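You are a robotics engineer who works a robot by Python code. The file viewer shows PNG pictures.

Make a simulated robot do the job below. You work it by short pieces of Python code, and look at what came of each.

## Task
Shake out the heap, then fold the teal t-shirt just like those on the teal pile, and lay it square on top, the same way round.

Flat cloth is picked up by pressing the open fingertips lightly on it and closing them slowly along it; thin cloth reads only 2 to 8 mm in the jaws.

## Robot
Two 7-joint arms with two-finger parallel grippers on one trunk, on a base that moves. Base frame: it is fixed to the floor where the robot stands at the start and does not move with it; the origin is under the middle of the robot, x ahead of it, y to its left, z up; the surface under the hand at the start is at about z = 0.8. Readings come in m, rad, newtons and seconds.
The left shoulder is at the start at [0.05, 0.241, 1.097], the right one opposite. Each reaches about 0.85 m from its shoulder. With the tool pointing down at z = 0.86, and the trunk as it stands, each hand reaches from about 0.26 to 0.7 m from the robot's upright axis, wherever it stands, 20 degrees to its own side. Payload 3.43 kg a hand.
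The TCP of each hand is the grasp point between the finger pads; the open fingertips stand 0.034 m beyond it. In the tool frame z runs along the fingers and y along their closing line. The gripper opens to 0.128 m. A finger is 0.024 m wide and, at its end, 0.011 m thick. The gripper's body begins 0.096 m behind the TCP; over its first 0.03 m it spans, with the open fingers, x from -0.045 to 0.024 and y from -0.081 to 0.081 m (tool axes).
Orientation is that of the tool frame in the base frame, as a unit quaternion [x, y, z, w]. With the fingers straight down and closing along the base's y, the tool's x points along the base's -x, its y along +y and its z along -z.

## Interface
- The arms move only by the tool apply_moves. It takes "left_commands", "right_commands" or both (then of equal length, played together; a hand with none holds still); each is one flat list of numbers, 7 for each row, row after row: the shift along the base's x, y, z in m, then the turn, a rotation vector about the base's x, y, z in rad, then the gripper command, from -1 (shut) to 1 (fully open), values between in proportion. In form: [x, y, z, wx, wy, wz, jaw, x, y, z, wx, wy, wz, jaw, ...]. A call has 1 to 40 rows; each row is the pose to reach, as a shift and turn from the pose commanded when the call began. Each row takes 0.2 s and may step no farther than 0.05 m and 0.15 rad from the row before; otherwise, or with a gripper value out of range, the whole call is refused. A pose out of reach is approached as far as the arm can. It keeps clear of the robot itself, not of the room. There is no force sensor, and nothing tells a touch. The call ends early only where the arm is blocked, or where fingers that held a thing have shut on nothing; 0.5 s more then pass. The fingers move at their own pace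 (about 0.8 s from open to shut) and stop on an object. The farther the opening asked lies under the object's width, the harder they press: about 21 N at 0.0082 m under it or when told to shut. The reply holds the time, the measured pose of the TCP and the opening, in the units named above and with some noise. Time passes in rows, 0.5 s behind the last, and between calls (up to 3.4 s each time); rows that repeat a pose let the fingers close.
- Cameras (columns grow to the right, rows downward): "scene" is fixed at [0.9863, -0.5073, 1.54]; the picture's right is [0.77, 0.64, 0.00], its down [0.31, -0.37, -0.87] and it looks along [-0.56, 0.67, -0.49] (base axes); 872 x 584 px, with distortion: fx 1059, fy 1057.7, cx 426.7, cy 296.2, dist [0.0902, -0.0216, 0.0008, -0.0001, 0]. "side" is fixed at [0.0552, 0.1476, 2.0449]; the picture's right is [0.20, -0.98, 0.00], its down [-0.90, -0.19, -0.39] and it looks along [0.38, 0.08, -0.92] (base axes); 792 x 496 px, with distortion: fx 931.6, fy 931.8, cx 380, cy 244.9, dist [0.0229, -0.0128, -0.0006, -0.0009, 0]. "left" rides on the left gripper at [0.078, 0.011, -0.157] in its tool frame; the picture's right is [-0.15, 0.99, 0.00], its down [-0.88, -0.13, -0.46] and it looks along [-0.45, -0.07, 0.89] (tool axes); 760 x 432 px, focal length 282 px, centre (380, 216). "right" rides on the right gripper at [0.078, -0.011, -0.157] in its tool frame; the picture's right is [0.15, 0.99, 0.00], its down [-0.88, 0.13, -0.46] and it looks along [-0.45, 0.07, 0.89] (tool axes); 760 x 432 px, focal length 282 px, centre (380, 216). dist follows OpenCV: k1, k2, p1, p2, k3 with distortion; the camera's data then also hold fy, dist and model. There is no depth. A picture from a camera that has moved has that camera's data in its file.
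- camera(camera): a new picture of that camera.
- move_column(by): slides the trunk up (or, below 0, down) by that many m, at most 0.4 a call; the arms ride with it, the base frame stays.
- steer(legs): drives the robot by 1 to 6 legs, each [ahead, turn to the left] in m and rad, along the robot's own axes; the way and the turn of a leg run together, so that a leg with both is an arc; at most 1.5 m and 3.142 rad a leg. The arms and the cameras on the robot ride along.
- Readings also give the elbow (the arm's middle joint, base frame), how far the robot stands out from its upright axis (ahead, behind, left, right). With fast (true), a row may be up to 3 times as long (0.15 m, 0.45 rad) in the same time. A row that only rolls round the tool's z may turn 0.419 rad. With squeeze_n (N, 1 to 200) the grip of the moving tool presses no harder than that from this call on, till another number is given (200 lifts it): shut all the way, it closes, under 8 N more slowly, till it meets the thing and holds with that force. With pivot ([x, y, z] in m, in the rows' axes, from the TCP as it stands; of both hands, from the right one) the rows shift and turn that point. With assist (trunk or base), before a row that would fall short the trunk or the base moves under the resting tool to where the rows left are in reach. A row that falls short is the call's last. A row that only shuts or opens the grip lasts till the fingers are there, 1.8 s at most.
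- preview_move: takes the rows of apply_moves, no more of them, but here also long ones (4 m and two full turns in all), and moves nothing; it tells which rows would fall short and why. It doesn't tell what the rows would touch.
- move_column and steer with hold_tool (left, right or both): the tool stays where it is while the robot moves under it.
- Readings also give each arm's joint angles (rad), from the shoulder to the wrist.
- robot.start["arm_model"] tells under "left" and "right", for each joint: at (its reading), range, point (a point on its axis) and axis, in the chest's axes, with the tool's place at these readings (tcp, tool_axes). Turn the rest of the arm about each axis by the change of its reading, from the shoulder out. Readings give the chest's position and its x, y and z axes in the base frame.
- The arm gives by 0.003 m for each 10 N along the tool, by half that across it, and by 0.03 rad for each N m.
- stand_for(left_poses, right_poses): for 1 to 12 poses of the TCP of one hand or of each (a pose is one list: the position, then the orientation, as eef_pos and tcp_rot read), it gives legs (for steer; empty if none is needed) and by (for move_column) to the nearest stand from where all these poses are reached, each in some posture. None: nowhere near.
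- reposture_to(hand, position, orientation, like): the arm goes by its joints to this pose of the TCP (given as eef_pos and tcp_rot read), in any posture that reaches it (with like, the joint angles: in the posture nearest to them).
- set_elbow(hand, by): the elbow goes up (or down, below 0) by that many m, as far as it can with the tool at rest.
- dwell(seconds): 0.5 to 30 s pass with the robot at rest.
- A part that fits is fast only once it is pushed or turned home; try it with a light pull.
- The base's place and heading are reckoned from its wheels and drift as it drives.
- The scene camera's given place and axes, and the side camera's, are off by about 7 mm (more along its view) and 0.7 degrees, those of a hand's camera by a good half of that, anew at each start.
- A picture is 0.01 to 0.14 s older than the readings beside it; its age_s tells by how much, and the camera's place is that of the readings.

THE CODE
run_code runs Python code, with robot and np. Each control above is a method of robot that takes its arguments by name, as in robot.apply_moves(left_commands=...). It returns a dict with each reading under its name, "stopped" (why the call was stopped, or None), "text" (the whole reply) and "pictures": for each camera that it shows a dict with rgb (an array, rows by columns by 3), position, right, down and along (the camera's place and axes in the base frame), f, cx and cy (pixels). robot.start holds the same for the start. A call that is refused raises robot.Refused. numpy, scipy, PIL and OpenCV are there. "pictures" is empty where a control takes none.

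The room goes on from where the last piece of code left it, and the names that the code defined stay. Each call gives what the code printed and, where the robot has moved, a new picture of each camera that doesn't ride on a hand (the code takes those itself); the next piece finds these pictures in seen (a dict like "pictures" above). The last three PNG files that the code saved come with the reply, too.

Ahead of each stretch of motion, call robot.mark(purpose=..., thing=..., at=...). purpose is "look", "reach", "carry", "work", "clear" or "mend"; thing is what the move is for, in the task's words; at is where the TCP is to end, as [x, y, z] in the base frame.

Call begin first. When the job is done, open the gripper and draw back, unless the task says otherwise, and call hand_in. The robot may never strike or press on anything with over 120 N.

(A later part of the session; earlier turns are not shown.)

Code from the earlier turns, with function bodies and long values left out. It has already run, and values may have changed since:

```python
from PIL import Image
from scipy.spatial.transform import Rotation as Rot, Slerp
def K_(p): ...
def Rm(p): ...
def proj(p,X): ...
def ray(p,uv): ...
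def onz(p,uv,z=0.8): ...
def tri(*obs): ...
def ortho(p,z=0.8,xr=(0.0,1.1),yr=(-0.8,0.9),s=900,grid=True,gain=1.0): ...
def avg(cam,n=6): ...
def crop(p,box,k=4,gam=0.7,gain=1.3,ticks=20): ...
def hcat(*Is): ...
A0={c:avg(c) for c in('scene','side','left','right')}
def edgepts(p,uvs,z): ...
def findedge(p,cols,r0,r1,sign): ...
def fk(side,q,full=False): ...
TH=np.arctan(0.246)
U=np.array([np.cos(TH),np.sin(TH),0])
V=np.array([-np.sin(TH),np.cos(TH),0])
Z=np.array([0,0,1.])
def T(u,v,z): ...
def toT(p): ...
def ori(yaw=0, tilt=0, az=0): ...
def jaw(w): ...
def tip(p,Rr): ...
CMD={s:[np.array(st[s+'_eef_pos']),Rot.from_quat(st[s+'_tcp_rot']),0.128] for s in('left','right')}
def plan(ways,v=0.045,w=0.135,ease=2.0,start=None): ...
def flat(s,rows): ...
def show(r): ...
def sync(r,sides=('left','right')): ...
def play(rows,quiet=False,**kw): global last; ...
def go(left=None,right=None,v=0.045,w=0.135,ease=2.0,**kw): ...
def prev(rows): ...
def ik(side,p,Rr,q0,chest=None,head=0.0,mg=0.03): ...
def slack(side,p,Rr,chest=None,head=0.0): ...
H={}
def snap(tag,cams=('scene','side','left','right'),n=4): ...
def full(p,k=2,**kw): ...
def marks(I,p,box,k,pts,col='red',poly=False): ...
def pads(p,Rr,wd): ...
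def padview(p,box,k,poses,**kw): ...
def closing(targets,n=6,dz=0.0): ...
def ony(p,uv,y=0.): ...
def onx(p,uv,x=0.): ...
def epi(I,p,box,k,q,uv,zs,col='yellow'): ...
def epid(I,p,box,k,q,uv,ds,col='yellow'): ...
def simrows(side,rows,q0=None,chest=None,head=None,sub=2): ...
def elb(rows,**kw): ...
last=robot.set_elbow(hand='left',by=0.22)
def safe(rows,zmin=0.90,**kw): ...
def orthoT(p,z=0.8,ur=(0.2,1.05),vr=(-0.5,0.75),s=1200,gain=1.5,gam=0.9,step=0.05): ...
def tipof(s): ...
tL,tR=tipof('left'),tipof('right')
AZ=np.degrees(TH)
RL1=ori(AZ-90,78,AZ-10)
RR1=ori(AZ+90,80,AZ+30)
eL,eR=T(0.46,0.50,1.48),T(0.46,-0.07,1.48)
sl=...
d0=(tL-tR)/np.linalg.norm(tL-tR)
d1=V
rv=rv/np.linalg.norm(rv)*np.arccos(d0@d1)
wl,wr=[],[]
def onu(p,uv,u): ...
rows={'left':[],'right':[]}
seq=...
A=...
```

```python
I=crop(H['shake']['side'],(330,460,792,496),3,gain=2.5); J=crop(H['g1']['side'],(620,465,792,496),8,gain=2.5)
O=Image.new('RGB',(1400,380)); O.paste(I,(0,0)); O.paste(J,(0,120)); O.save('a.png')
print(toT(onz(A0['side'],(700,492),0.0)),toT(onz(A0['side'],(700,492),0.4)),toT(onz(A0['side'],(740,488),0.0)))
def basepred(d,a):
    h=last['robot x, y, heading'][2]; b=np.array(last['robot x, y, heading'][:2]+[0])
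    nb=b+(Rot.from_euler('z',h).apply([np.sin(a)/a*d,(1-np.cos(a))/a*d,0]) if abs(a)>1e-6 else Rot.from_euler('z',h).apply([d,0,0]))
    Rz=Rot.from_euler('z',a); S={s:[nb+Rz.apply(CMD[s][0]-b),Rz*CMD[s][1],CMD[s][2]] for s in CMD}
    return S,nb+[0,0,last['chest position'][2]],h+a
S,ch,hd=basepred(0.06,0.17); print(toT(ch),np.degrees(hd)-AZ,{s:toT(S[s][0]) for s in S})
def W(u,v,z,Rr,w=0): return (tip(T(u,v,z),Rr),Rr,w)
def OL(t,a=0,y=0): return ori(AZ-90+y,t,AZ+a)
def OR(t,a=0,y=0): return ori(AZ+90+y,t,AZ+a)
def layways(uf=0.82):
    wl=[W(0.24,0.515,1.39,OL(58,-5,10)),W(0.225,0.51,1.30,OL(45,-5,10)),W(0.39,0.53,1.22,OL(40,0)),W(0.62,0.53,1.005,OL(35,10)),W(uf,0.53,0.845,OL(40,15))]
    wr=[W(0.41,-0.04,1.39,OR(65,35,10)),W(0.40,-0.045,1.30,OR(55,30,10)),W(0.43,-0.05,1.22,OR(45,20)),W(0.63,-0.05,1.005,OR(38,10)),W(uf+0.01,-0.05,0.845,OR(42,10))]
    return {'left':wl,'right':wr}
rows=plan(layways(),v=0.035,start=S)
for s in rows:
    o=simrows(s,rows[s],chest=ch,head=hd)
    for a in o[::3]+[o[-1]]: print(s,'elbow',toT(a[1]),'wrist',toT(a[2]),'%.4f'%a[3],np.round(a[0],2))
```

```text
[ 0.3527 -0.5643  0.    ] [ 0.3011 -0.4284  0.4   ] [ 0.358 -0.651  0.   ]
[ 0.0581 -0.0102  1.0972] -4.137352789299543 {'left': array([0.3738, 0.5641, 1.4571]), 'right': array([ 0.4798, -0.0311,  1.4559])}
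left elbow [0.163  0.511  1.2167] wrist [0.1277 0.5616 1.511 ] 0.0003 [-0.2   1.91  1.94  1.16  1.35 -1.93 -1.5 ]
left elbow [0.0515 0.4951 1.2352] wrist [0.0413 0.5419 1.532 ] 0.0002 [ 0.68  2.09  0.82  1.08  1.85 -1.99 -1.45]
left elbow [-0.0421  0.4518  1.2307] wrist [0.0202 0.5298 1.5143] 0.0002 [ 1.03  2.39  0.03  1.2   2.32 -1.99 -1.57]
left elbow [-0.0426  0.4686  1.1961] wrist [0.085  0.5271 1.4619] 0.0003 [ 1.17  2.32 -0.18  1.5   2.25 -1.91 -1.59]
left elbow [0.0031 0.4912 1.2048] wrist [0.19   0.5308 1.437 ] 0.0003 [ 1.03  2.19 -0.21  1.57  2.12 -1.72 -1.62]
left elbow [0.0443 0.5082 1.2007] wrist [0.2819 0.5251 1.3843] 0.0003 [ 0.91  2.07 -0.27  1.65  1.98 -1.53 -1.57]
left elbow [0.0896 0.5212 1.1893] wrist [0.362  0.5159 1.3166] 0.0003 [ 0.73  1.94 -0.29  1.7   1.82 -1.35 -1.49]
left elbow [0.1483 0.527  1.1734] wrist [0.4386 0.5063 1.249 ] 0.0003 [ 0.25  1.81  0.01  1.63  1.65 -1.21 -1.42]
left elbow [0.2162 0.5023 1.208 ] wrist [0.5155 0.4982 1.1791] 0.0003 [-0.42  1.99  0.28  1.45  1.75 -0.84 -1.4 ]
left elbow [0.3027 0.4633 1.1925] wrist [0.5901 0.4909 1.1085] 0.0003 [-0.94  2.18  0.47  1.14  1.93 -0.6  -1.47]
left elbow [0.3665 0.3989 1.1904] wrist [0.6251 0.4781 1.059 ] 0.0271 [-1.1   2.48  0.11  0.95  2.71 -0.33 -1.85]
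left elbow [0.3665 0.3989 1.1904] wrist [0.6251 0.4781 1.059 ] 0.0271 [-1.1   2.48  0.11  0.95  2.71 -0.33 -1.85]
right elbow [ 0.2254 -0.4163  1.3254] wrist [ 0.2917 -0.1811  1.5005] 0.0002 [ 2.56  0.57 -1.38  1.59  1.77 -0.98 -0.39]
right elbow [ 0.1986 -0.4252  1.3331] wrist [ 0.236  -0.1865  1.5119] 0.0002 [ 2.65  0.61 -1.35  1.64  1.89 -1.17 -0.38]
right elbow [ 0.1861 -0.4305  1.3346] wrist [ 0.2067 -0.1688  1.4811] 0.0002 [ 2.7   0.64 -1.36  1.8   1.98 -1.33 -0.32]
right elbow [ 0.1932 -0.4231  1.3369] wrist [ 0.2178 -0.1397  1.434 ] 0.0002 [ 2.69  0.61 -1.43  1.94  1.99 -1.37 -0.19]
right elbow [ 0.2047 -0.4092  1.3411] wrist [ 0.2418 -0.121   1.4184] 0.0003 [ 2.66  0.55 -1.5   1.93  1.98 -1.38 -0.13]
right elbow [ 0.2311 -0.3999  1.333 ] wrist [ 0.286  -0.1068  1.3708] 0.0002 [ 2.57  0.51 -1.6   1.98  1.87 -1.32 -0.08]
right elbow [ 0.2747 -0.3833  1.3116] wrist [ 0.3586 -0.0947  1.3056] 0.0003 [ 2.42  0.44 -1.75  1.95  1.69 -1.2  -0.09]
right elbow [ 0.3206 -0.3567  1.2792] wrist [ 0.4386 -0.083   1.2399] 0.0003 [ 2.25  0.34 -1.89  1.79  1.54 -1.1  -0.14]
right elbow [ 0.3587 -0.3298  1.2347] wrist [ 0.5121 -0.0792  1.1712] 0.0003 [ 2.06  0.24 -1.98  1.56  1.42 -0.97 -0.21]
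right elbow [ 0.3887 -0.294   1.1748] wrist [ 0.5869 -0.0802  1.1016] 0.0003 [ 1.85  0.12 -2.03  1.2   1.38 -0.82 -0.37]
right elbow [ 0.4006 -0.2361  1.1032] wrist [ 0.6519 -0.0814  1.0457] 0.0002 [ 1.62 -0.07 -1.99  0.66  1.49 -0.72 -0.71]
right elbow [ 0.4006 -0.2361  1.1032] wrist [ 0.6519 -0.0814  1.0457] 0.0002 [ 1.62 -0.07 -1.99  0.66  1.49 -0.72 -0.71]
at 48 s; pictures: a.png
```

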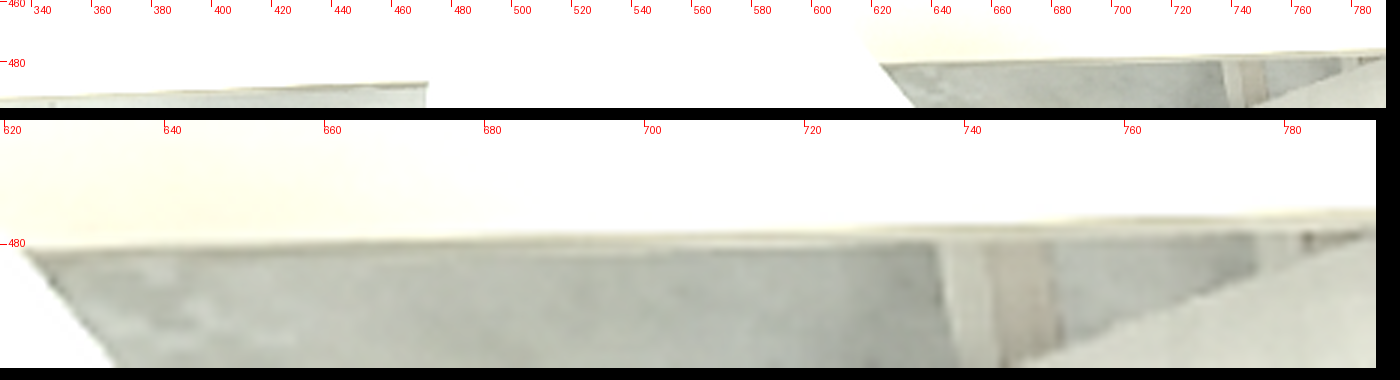

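```python
import itertools,time
res=[]
t0_=time.time()
for t1,t2,t3,t4,a in itertools.product((78,90),(65,80,95),(60,80,95),(45,65),(-25,-5,15)):
    wl=[W(0.24,0.515,1.39,OL(t1,a,10)),W(0.225,0.51,1.30,OL(t2,a,10)),W(0.39,0.53,1.22,OL(t3,a/2)),W(0.62,0.53,1.005,OL(t4,10)),W(0.82,0.53,0.845,OL(42,15))]
    rr=plan({'left':wl},v=0.035,start=S)['left']; o=simrows('left',rr,chest=ch,head=hd)
    E_=np.array([x[1] for x in o]); res.append((max(x[3] for x in o),t1,t2,t3,t4,a,round(E_[:,2].min(),3),np.round(o[-1][0],2).tolist()))
    if time.time()-t0_>50: break
res.sort(key=lambda x:x[0]); print(len(res))
for x in res[:40]: print('%.4f'%x[0],x[1:])
```

```text
108
0.0003 (78, 80, 80, 65, -25, np.float64(0.993), [1.66, 0.87, -2.05, 0.75, 1.73, -0.62, -1.56])
0.0003 (78, 80, 95, 65, -25, np.float64(0.932), [1.72, 0.84, -2.22, 0.75, 1.87, -0.57, -1.58])
0.0003 (90, 80, 95, 65, -25, np.float64(0.93), [1.73, 0.84, -2.24, 0.75, 1.88, -0.57, -1.58])
0.0003 (90, 80, 80, 65, -25, np.float64(0.992), [1.67, 0.87, -2.06, 0.75, 1.74, -0.62, -1.56])
0.0003 (78, 95, 80, 65, -25, np.float64(0.983), [1.7, 0.85, -2.15, 0.75, 1.81, -0.59, -1.57])
0.0003 (78, 95, 95, 65, -25, np.float64(0.925), [1.74, 0.83, -2.28, 0.75, 1.92, -0.56, -1.59])
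0.0003 (90, 65, 80, 65, -25, np.float64(1.008), [1.6, 0.88, -1.89, 0.75, 1.61, -0.67, -1.55])
0.0003 (90, 95, 95, 65, -25, np.float64(0.924), [1.74, 0.83, -2.28, 0.75, 1.92, -0.56, -1.59])
0.0003 (90, 65, 95, 65, -25, np.float64(0.946), [1.67, 0.86, -2.07, 0.75, 1.75, -0.62, -1.56])
0.0003 (90, 95, 80, 65, -25, np.float64(0.981), [1.71, 0.85, -2.17, 0.75, 1.83, -0.59, -1.57])
0.0003 (78, 65, 80, 65, -25, np.float64(1.01), [1.59, 0.89, -1.88, 0.75, 1.6, -0.67, -1.55])
0.0003 (90, 80, 60, 65, 15, np.float64(1.053), [1.56, 0.89, -1.8, 0.75, 1.55, -0.69, -1.55])
0.0003 (90, 65, 95, 45, -5, np.float64(0.923), [1.63, 0.88, -1.96, 0.75, 1.66, -0.65, -1.55])
0.0003 (90, 95, 95, 45, 15, np.float64(0.906), [1.7, 0.85, -2.15, 0.75, 1.81, -0.6, -1.57])
0.0003 (90, 80, 95, 45, -25, np.float64(0.934), [1.63, 0.88, -1.97, 0.75, 1.67, -0.64, -1.55])
0.0003 (90, 95, 95, 45, -25, np.float64(0.927), [1.67, 0.87, -2.06, 0.75, 1.74, -0.62, -1.56])
0.0003 (78, 65, 80, 45, -25, np.float64(1.01), [1.47, 0.9, -1.57, 0.75, 1.4, -0.75, -1.56])
0.0003 (78, 80, 95, 45, -25, np.float64(0.935), [1.62, 0.88, -1.95, 0.75, 1.66, -0.65, -1.55])
0.0003 (78, 95, 95, 45, -25, np.float64(0.928), [1.66, 0.87, -2.05, 0.75, 1.73, -0.62, -1.56])
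0.0003 (78, 95, 60, 45, 15, np.float64(1.005), [1.5, 0.9, -1.65, 0.75, 1.45, -0.73, -1.55])
0.0003 (90, 65, 80, 45, -25, np.float64(1.009), [1.47, 0.9, -1.59, 0.75, 1.41, -0.75, -1.56])
0.0003 (78, 95, 60, 65, 15, np.float64(1.006), [1.62, 0.88, -1.93, 0.75, 1.64, -0.65, -1.55])
0.0003 (90, 80, 80, 45, -5, np.float64(0.981), [1.59, 0.89, -1.87, 0.75, 1.6, -0.67, -1.55])
0.0003 (90, 80, 80, 45, -25, np.float64(0.995), [1.56, 0.89, -1.78, 0.75, 1.54, -0.7, -1.55])
0.0003 (78, 80, 80, 45, -25, np.float64(0.995), [1.55, 0.89, -1.77, 0.75, 1.53, -0.7, -1.55])
0.0003 (90, 80, 80, 65, 15, np.float64(0.981), [1.69, 0.86, -2.13, 0.75, 1.79, -0.6, -1.56])
0.0003 (90, 80, 80, 45, 15, np.float64(0.982), [1.58, 0.89, -1.85, 0.75, 1.58, -0.68, -1.55])
0.0003 (78, 95, 60, 45, -5, np.float64(0.997), [1.52, 0.9, -1.69, 0.75, 1.48, -0.72, -1.55])
0.0003 (90, 95, 95, 65, 15, np.float64(0.904), [1.74, 0.83, -2.28, 0.75, 1.92, -0.56, -1.59])
0.0003 (90, 65, 95, 45, -25, np.float64(0.952), [1.55, 0.89, -1.77, 0.75, 1.53, -0.7, -1.55])
0.0003 (90, 80, 60, 45, -5, np.float64(1.049), [1.45, 0.9, -1.53, 0.75, 1.38, -0.76, -1.56])
0.0003 (90, 95, 60, 65, -25, np.float64(1.007), [1.62, 0.88, -1.94, 0.75, 1.65, -0.65, -1.55])
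0.0003 (78, 95, 80, 45, -5, np.float64(0.972), [1.62, 0.88, -1.95, 0.75, 1.66, -0.65, -1.55])
0.0003 (90, 95, 80, 45, -25, np.float64(0.986), [1.61, 0.88, -1.91, 0.75, 1.63, -0.66, -1.55])
0.0003 (90, 80, 60, 45, 15, np.float64(1.053), [1.44, 0.9, -1.5, 0.75, 1.36, -0.77, -1.56])
0.0003 (78, 95, 80, 45, -25, np.float64(0.987), [1.6, 0.88, -1.89, 0.75, 1.61, -0.67, -1.55])
0.0003 (90, 65, 60, 45, -5, np.float64(1.062), [1.38, 0.89, -1.37, 0.75, 1.28, -0.81, -1.58])
0.0003 (78, 80, 60, 45, -5, np.float64(1.049), [1.45, 0.9, -1.53, 0.75, 1.38, -0.76, -1.56])
0.0003 (78, 80, 80, 45, 15, np.float64(0.982), [1.58, 0.89, -1.85, 0.75, 1.58, -0.68, -1.55])
0.0003 (78, 80, 80, 65, 15, np.float64(0.981), [1.69, 0.86, -2.13, 0.75, 1.79, -0.6, -1.56])
at 48 s; pictures: none, as the robot has not moved
```

```python
robot.mark(purpose='carry',thing='step up to the table with the t-shirt to lay it flat',at=[float(x) for x in S['left'][0]])
last=robot.steer(legs=[[0.06,0.17]]); print(last['text']); sync(last)
def layways(uf=0.82):
    wl=[W(0.24,0.515,1.39,OL(78,-15,10)),W(0.225,0.51,1.30,OL(80,-15,10)),W(0.39,0.53,1.22,OL(70,-7)),W(0.62,0.53,1.005,OL(50,10)),W(uf,0.53,0.845,OL(42,15))]
    wr=[W(0.41,-0.04,1.39,OR(65,35,10)),W(0.40,-0.04,1.30,OR(55,30,10)),W(0.43,-0.05,1.22,OR(45,20)),W(0.63,-0.05,1.005,OR(38,10)),W(uf+0.01,-0.05,0.845,OR(42,10))]
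    return {'left':wl,'right':wr}
rows=plan(layways(),v=0.035)
o=simrows('left',rows['left'])
for a,l,r_ in list(zip(o,rows['left'],rows['right']))[::2]: print('elbow',toT(a[1]),'wrist',toT(a[2]),'%.4f'%a[3],'span %.3f'%np.linalg.norm(l[0]+0.034*l[1].as_matrix()[:,2]-r_[0]-0.034*r_[1].as_matrix()[:,2]))
print(safe(rows))
```

```text
time: 49.1
left_eef_pos: [0.2281, 0.6379, 1.4569]
left_tcp_rot: [0.424, 0.651, 0.459, 0.43]
left_width: 0.0034
left_joint angles: [-0.239, 1.89, 1.937, 1.173, 1.356, -1.869, -1.506]
left_elbow: [0.038, 0.539, 1.211]
right_eef_pos: [0.4738, 0.0859, 1.4556]
right_tcp_rot: [0.641, -0.421, 0.035, -0.641]
right_width: 0.0034
right_joint angles: [2.541, 0.567, -1.391, 1.578, 1.751, -0.953, -0.386]
right_elbow: [0.323, -0.346, 1.3241]
trunk travel left (down, up): [-0.268, 0.133]
robot x, y, heading: [0.056, 0.0037, 0.171]
stands out: [0.46, 0.28, 0.68, 0.46]
chest position: [0.0589, 0.0052, 1.0972]
chest axes: [[0.9855, 0.1696, -0.0002], [-0.1696, 0.9855, -0.0002], [0.0002, 0.0002, 1.0]]
elbow [0.1622 0.5144 1.2118] wrist [0.1265 0.565  1.5061] 0.0003 span 0.582
elbow [0.1139 0.519  1.2056] wrist [0.0608 0.5666 1.4977] 0.0002 span 0.583
elbow [0.0567 0.5197 1.1795] wrist [0.0023 0.5743 1.4701] 0.0003 span 0.583
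elbow [0.0354 0.5248 1.1165] wrist [-0.0251  0.5805  1.4057] 0.0003 span 0.578
elbow [0.0335 0.521  1.0498] wrist [-0.0256  0.5758  1.3395] 0.0002 span 0.577
elbow [0.0391 0.5193 1.0318] wrist [0.0385 0.571  1.328 ] 0.0002 span 0.576
elbow [0.0432 0.52   1.0297] wrist [0.1068 0.566  1.3199] 0.0002 span 0.579
elbow [0.0442 0.5208 1.0321] wrist [0.1719 0.5547 1.3022] 0.0002 span 0.583
elbow [0.0478 0.5235 1.0403] wrist [0.2335 0.5407 1.2762] 0.0002 span 0.583
elbow [0.0602 0.5288 1.054 ] wrist [0.2925 0.5255 1.2449] 0.0003 span 0.582
elbow [0.0861 0.5352 1.0715] wrist [0.3504 0.5103 1.2126] 0.0003 span 0.580
elbow [0.1297 0.5386 1.0903] wrist [0.4134 0.4948 1.1799] 0.0002 span 0.580
elbow [0.1795 0.5339 1.1034] wrist [0.4744 0.4907 1.1434] 0.0003 span 0.579
elbow [0.237  0.5176 1.1097] wrist [0.5362 0.4877 1.1072] 0.0003 span 0.579
elbow [0.2996 0.485  1.1045] wrist [0.5985 0.485  1.0717] 0.0003 span 0.579
elbow [0.3504 0.4418 1.0877] wrist [0.6453 0.4832 1.0457] 0.0002 span 0.580
left elbow zmin 1.030 wrist zmin 1.046 elbow end [0.235 0.513 1.088] err 0.0003 q [ 1.54  0.89 -1.75  0.76  1.51 -0.71 -1.54]
right elbow zmin 1.104 wrist zmin 1.046 elbow end [ 0.447 -0.135  1.104] err 0.0003 q [ 1.62 -0.06 -1.99  0.68  1.48 -0.72 -0.71]
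31 rows: every row is in reach
True
at 50 s; pictures: scene, side
```

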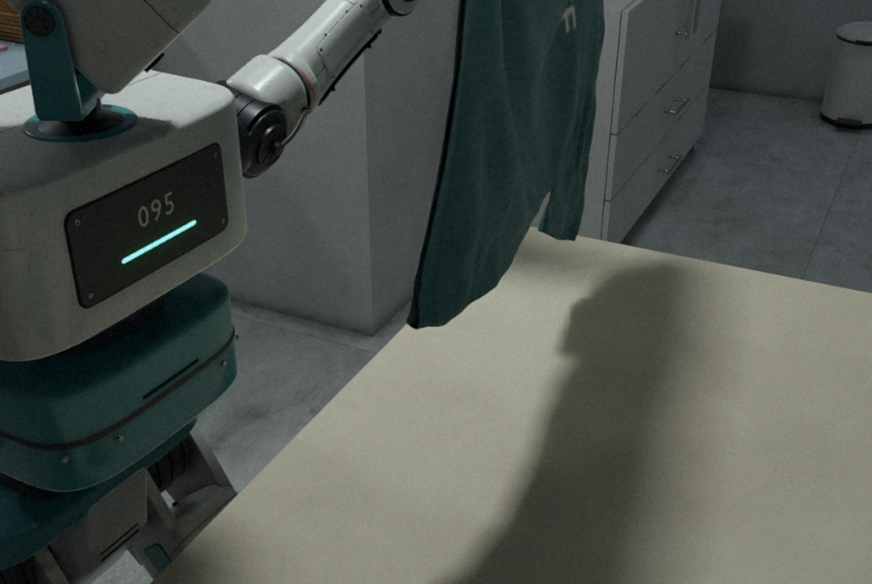

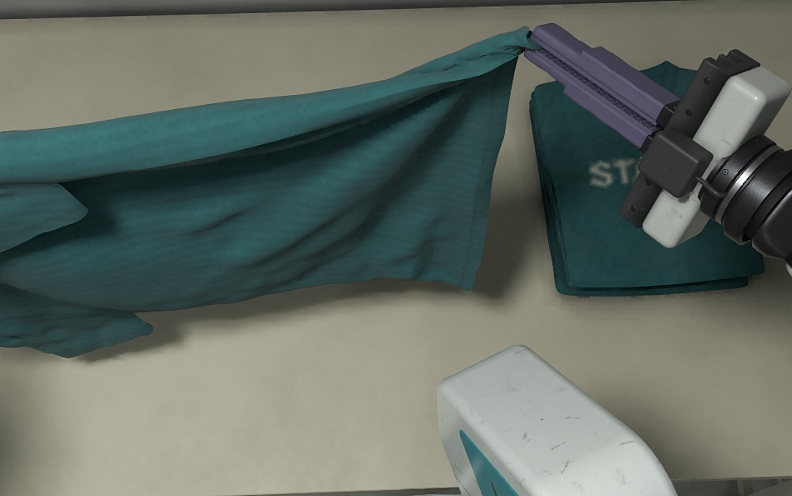

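```python
ways=layways()
ways['right'][1]=W(0.39,-0.042,1.30,OR(55,30,10)); ways['right'][2]=W(0.41,-0.05,1.22,OR(45,20)); ways['right'][3]=W(0.635,-0.05,1.005,OR(38,10)); ways['right'][4]=W(0.828,-0.05,0.84,OR(42,8))
rows=plan(ways,v=0.035)
if safe(rows):
    robot.mark(purpose='work',thing='lay the t-shirt flat, face down',at=[float(x) for x in rows['left'][-1][0]])
    play(rows)
    A=snap('laid',n=5)
    orthoT(A['side'],0.805,(0.2,1.0),(-0.3,0.75),1400,gain=1.7).save('a.png')
    hcat(full(A['left'],1,gain=1.3),full(A['right'],1,gain=1.3)).save('b.png')
```

```text
left elbow zmin 1.030 wrist zmin 1.046 elbow end [0.235 0.513 1.088] err 0.0003 q [ 1.54  0.89 -1.75  0.76  1.51 -0.71 -1.54]
right elbow zmin 1.104 wrist zmin 1.041 elbow end [ 0.446 -0.131  1.104] err 0.0003 q [ 1.62 -0.07 -2.01  0.69  1.46 -0.73 -0.67]
32 rows: every row is in reach
t=59.7 stopped=None
 left: [0.6492, 0.699, 0.8704] T[0.7974 0.5237 0.8704] err [-0.0005 -0.0006  0.0001] 0.005 w=0.0034 q=[1.461, 0.904, -1.559, 0.77, 1.384, -0.752, -1.543]
 right: [0.795, 0.1407, 0.8658] T[ 0.8056 -0.0533  0.8658] err [ 0.0001 -0.0001  0.0005] 0.010 w=0.0034 q=[1.592, -0.073, -1.93, 0.665, 1.401, -0.764, -0.695]
 chest [0.0589, 0.005, 1.0975] base [0.0563, 0.0037, 0.171]
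at 60 s; pictures: scene, side, a.png, b.png
```

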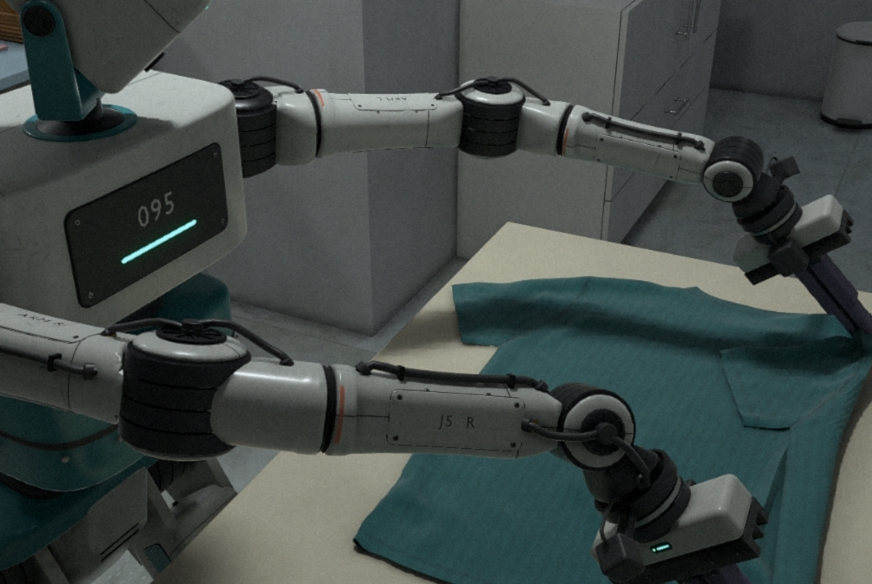

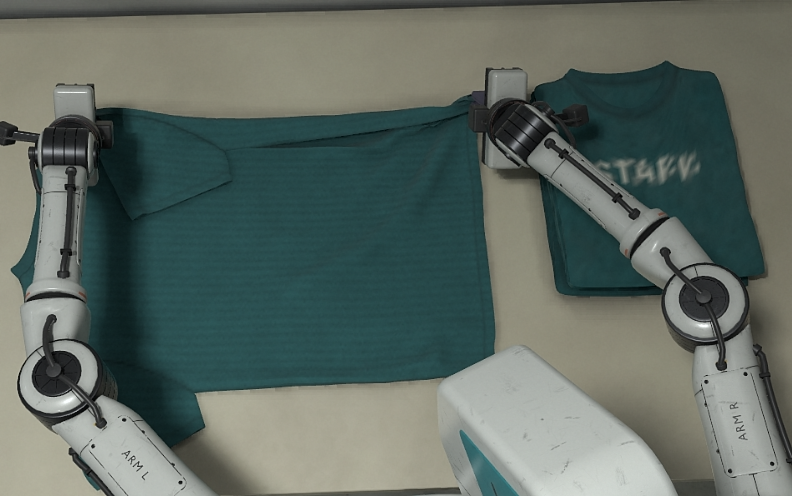

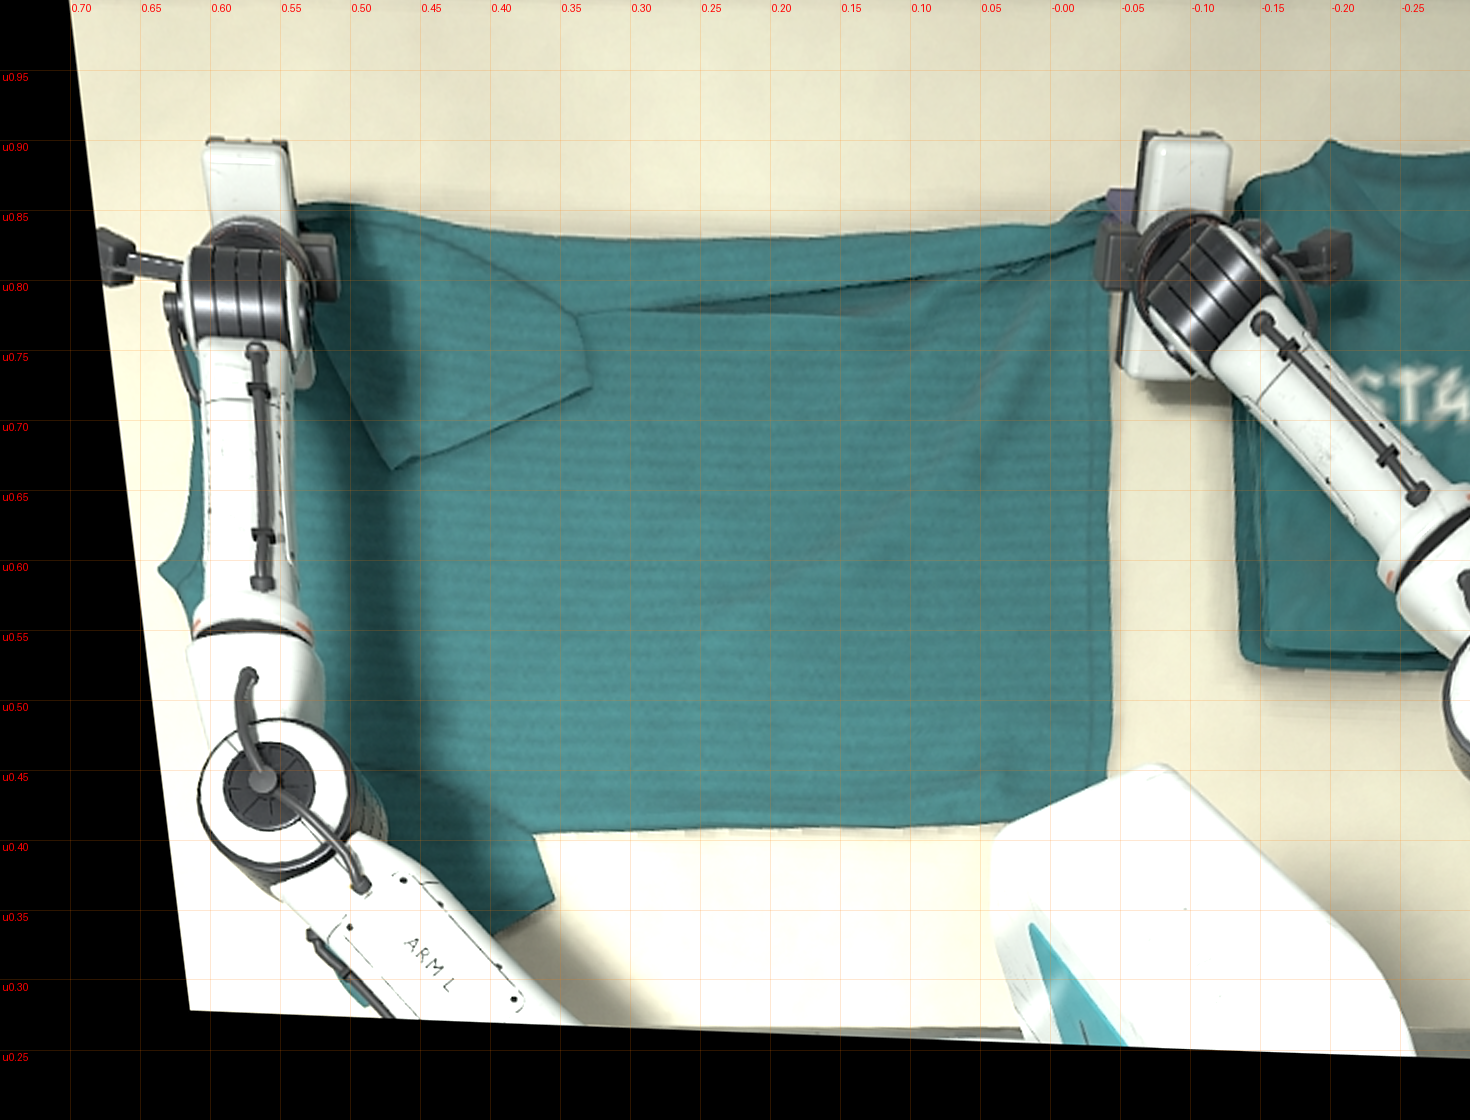

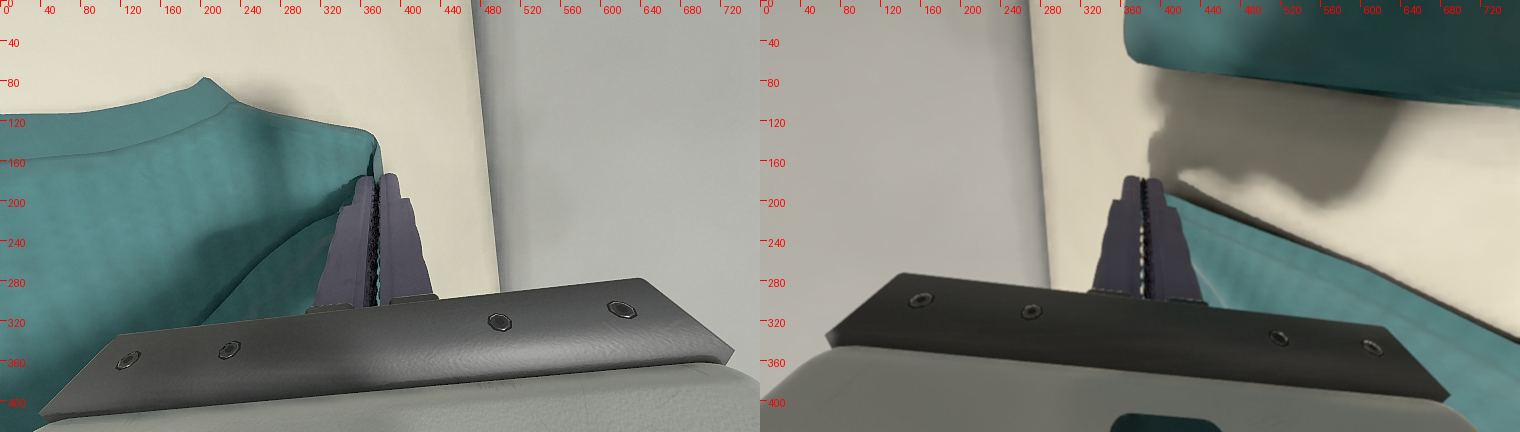

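```python
A=H['laid']
hcat(orthoT(A['left'],0.806,(0.25,0.95),(0.3,0.72),1400,gain=1.4),orthoT(A['scene'],0.806,(0.25,0.95),(-0.1,0.72),1400,gain=2.0)).save('a.png')
for nm,c,uv in (('far collar tip','left',(207,77)),('far collar junction','left',(236,101)),('near collar tip','side',(11,270)),('near collar tip','scene',(700,288)),('near sleeve top','scene',(453,285)),('near sleeve under','scene',(462,342)),('near sleeve under','side',(205,428)),('armpit','scene',(497,346)),('armpit','side',(196,392)),('hem near','scene',(354,541)),('far sleeve top','side',(133,219)),('far sleeve top','scene',(720,350)),('far sleeve under','side',(231,181)),('far sleeve under','scene',(745,427))):
    print(nm,c,toT(onz(A[c],uv,0.806)))
print(toT(tipof('left')),toT(tipof('right')))
hcat(crop(A['side'],(0,70,260,300),3,gain=1.8),crop(A['scene'],(660,270,872,480),4,gain=2.4)).save('b.png')
```

```text
far collar tip left [0.7423 0.6214 0.806 ]
far collar junction left [0.7537 0.6068 0.806 ]
near collar tip side [0.5918 0.6362 0.806 ]
near collar tip scene [0.6031 0.6498 0.806 ]
near sleeve top scene [0.2806 0.5032 0.806 ]
near sleeve under scene [0.3572 0.3649 0.806 ]
near sleeve under side [0.3555 0.3532 0.806 ]
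armpit scene [0.4026 0.3759 0.806 ]
armpit side [0.4048 0.3672 0.806 ]
hem near scene [ 0.4159 -0.0292  0.806 ]
far sleeve top side [0.6654 0.4689 0.806 ]
far sleeve top scene [0.6656 0.4938 0.806 ]
far sleeve under side [0.7222 0.328  0.806 ]
far sleeve under scene [0.7279 0.3377 0.806 ]
[0.82  0.53  0.845] [ 0.828 -0.05   0.84 ]
at 60 s; pictures: a.png, b.png
```

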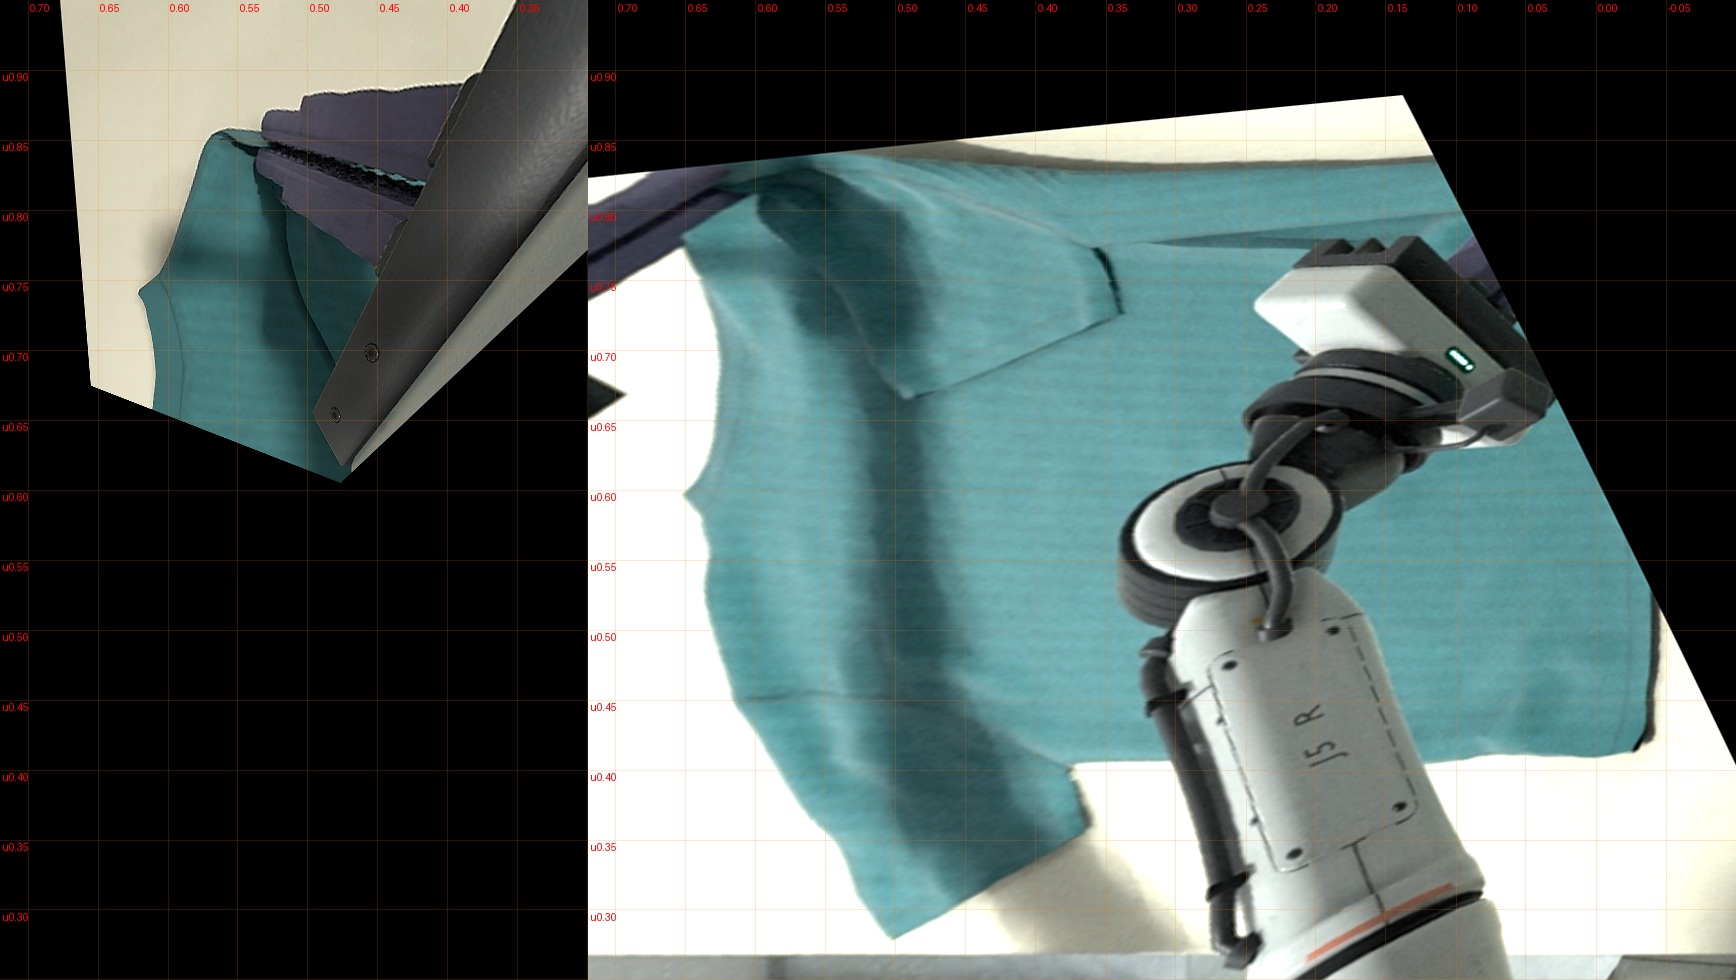

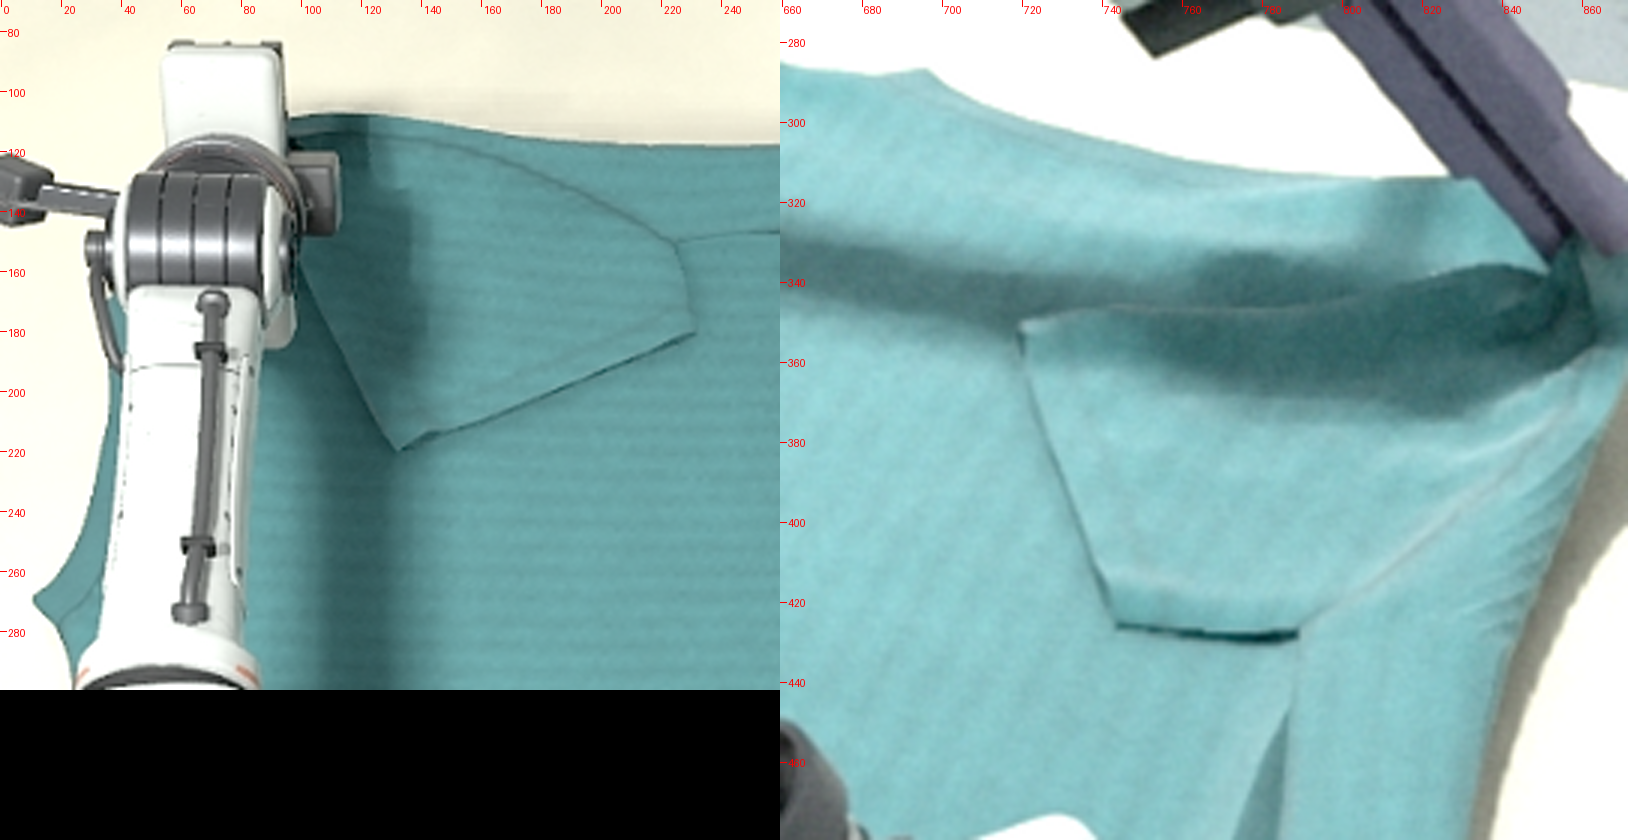

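```python
r1=plan({'left':[W(0.812,0.534,0.832,OL(38,15),0.0)]},v=0.02,ease=1)['left']
r1+= [[r1[-1][0]+Z*0.001,r1[-1][1],0.025],[r1[-1][0]+Z*0.003,r1[-1][1],0.035],[r1[-1][0]+Z*0.006,r1[-1][1],0.035]]
Rs=ori(AZ+25,17,AZ+25)
r2=plan({'left':[W(0.785,0.525,0.885,OL(33,18,15),0.04),W(0.665,0.47,0.875,Rs,0.04)]},v=0.04,start={'left':r1[-1]})['left']
rows={'left':r1+r2}
if safe(rows):
    robot.mark(purpose='reach',thing='end of the far sleeve of the t-shirt',at=[float(x) for x in T(0.675,0.47,0.84)])
    play(rows)
    A=snap('pre3',n=5)
    orthoT(A['side'],0.81,(0.2,1.0),(-0.3,0.75),1400,gain=1.7).save('a.png')
    full(A['left'],2,gain=1.4,gam=0.9).save('b.png')
```

```text
left elbow zmin 1.073 wrist zmin 1.045 elbow end [0.173 0.543 1.106] err 0.0003 q [ 1.62  1.11 -1.53  1.27  1.38 -1.43  0.67]
20 rows: every row is in reach
t=64.4 stopped=None
 left: [0.5254, 0.6085, 0.9076] T[0.6555 0.4654 0.9076] err [-0.0003 -0.0005  0.0001] 0.004 w=0.0395 q=[1.632, 1.117, -1.538, 1.281, 1.386, -1.429, 0.674]
 right: [0.7949, 0.1409, 0.8662] T[ 0.8055 -0.0531  0.8662] err [0.     0.0001 0.0009] 0.008 w=0.0034 q=[1.593, -0.07, -1.92, 0.668, 1.391, -0.771, -0.693]
 chest [0.059, 0.0051, 1.0957] base [0.0563, 0.0037, 0.171]
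at 64 s; pictures: scene, side, a.png, b.png
```

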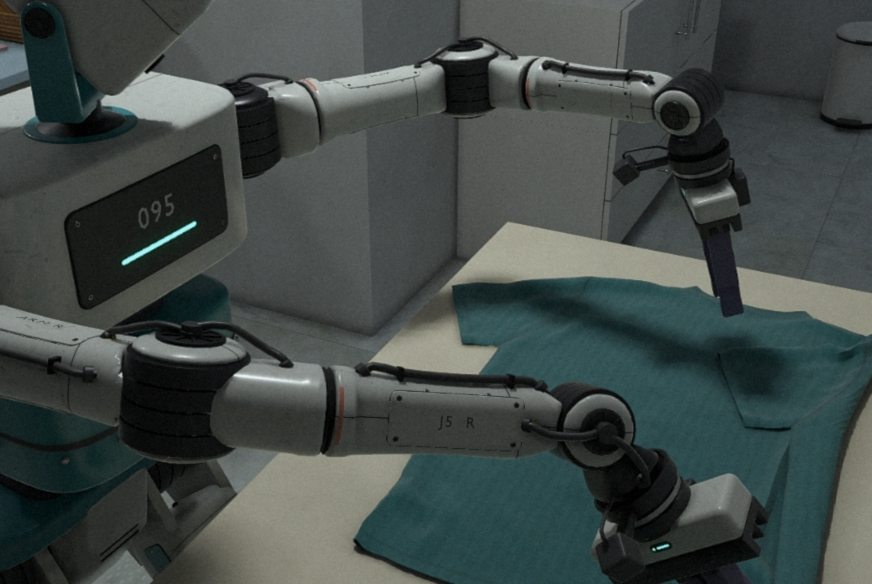

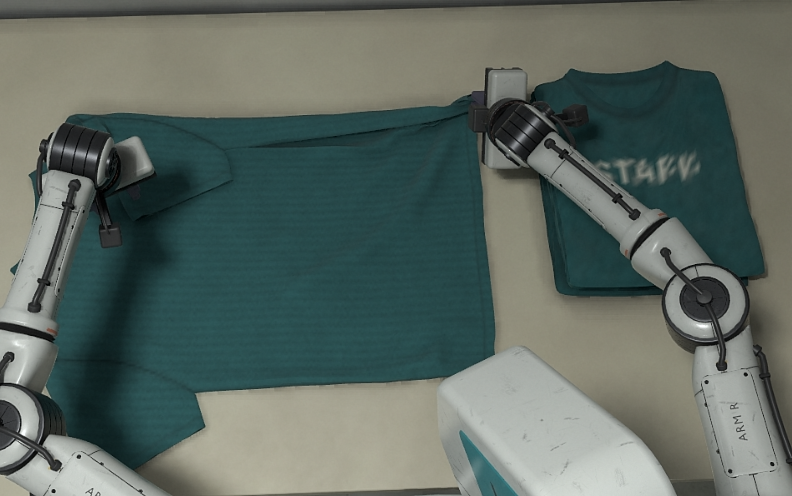

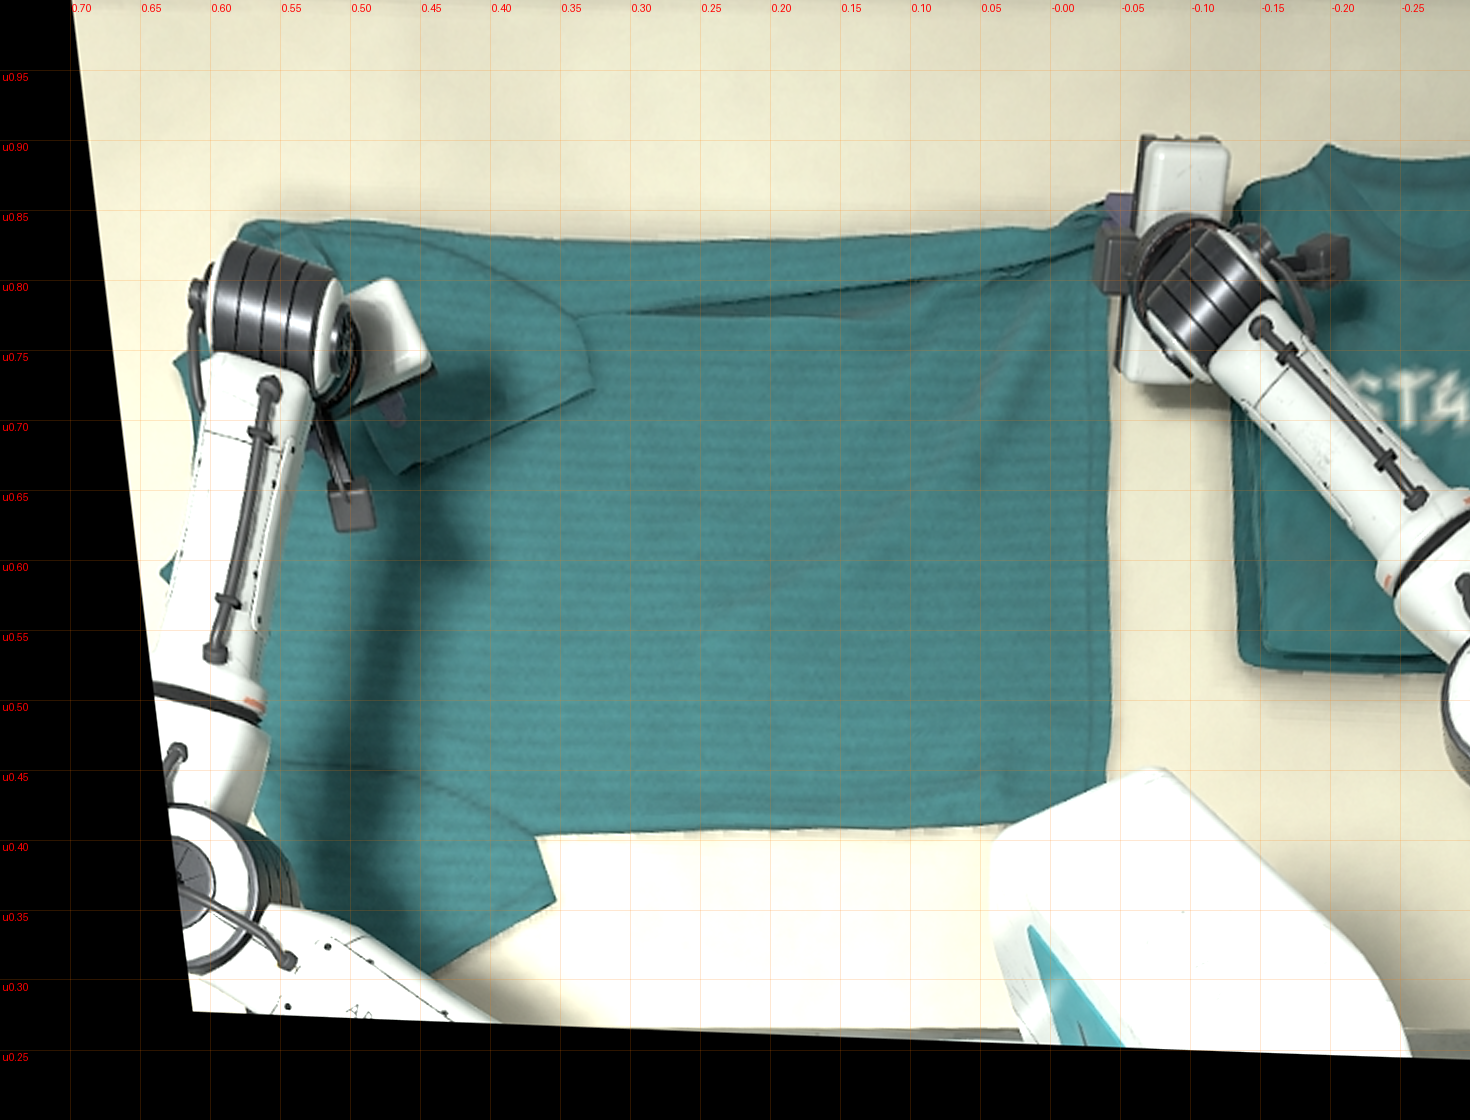

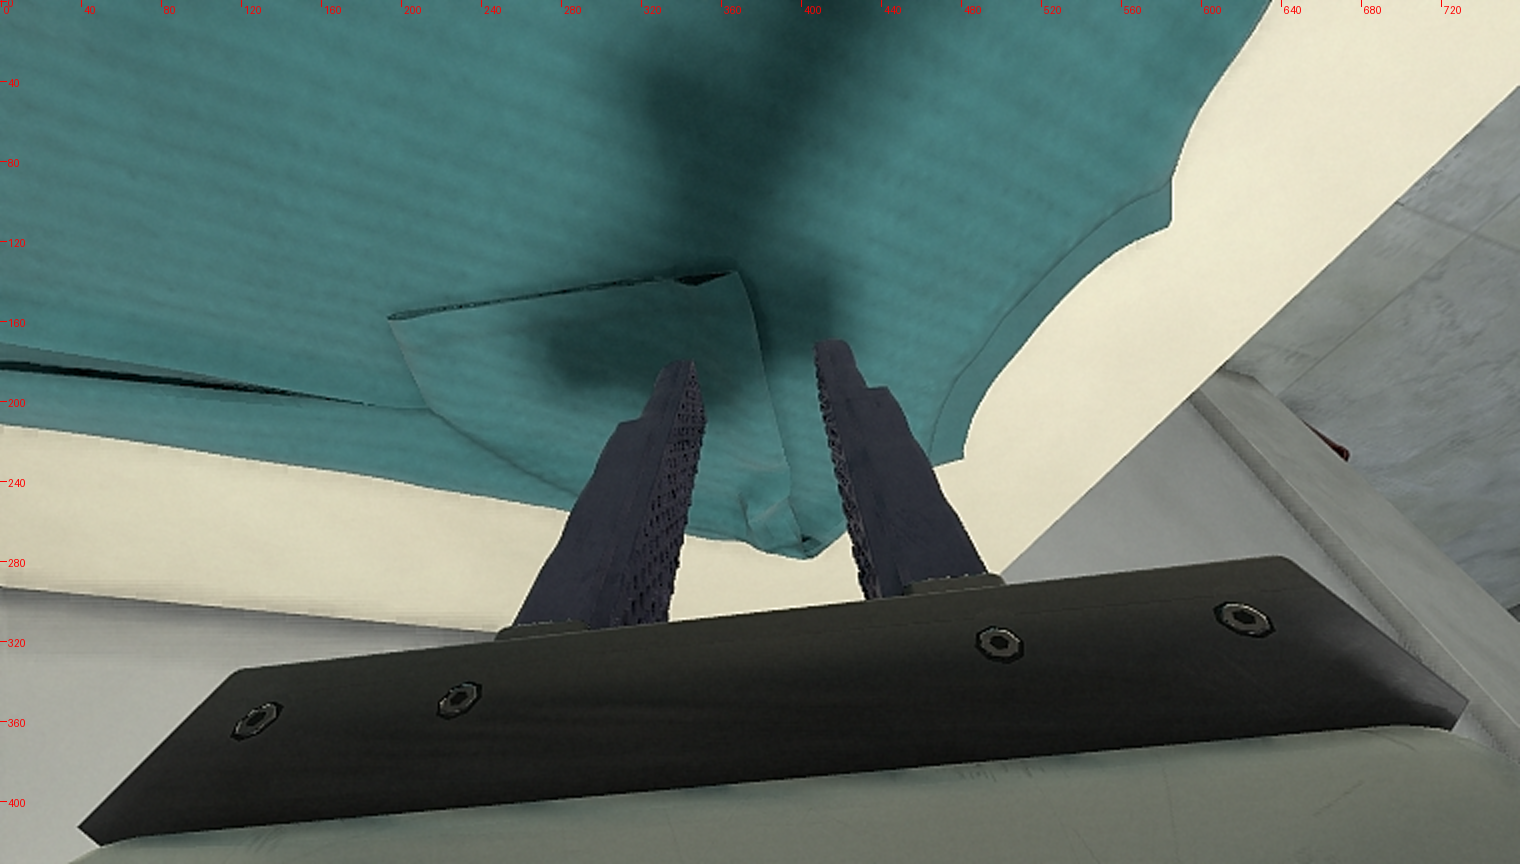

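```python
A=H['pre3']
for nm,l,s_,c in (('sleeve top',(367,135),(133,219),(719,351)),('sleeve under',(193,158),(231,181),(745,427)),('armpit',(215,203),(226,150),(789,428)),('near collar',(585,112),(11,270),(697,287)),('far collar',(481,228),(28,175),(806,312))):
    print(nm,'left',toT(onz(A['left'],l,0.81))[:2],'side',toT(onz(A['side'],s_,0.81))[:2],'scene',toT(onz(A['scene'],c,0.81))[:2],'tri l+scene',toT(tri((A['left'],l),(A['scene'],c))[0]),'tri l+side',toT(tri((A['left'],l),(A['side'],s_))[0]))
print(toT(tri((A['left'],(481,228)),(H['laid']['left'],(207,77)))[0]))
print(proj(A['scene'],np.array(pads(*CMD['left'])).reshape(-1,3)).round())
hcat(crop(A['left'],(310,110,430,290),5,gain=2.5,gam=0.8,ticks=10),crop(A['scene'],(690,270,872,440),5,gain=2.4)).save('a.png')
orthoT(A['left'],0.81,(0.45,0.9),(0.2,0.7),2000,gain=1.5,step=0.02).save('b.png')
```

```text
sleeve top left [0.6562 0.4572] side [0.6635 0.4678] scene [0.6659 0.4841] tri l+scene [0.6615 0.4602 0.818 ] tri l+side [0.6328 0.4506 0.8656]
sleeve under left [0.7193 0.3137] side [0.7202 0.3273] scene [0.7285 0.3319] tri l+scene [0.7239 0.3173 0.8148] tri l+side [0.7077 0.3232 0.8287]
armpit left [0.7708 0.3273] side [0.7725 0.3361] scene [0.7735 0.3522] tri l+scene [0.7701 0.332  0.8185] tri l+side [0.7641 0.3326 0.82  ]
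near collar left [0.5867 0.6282] side [0.5902 0.6346] scene [0.5999 0.6435] tri l+scene [0.5942 0.6381 0.8069] tri l+side [0.5902 0.6359 0.8037]
far collar left [0.7352 0.6172] side [0.7408 0.627 ] scene [0.7489 0.6366] tri l+scene [0.7459 0.6278 0.8073] tri l+side [0.752  0.6348 0.7899]
[0.7424 0.623  0.8024]
[[736. 318.]
 [717. 323.]
 [719. 327.]
 [739. 322.]
 [729. 302.]
 [709. 307.]
 [708. 302.]
 [727. 298.]]
at 64 s; pictures: a.png, b.png
```

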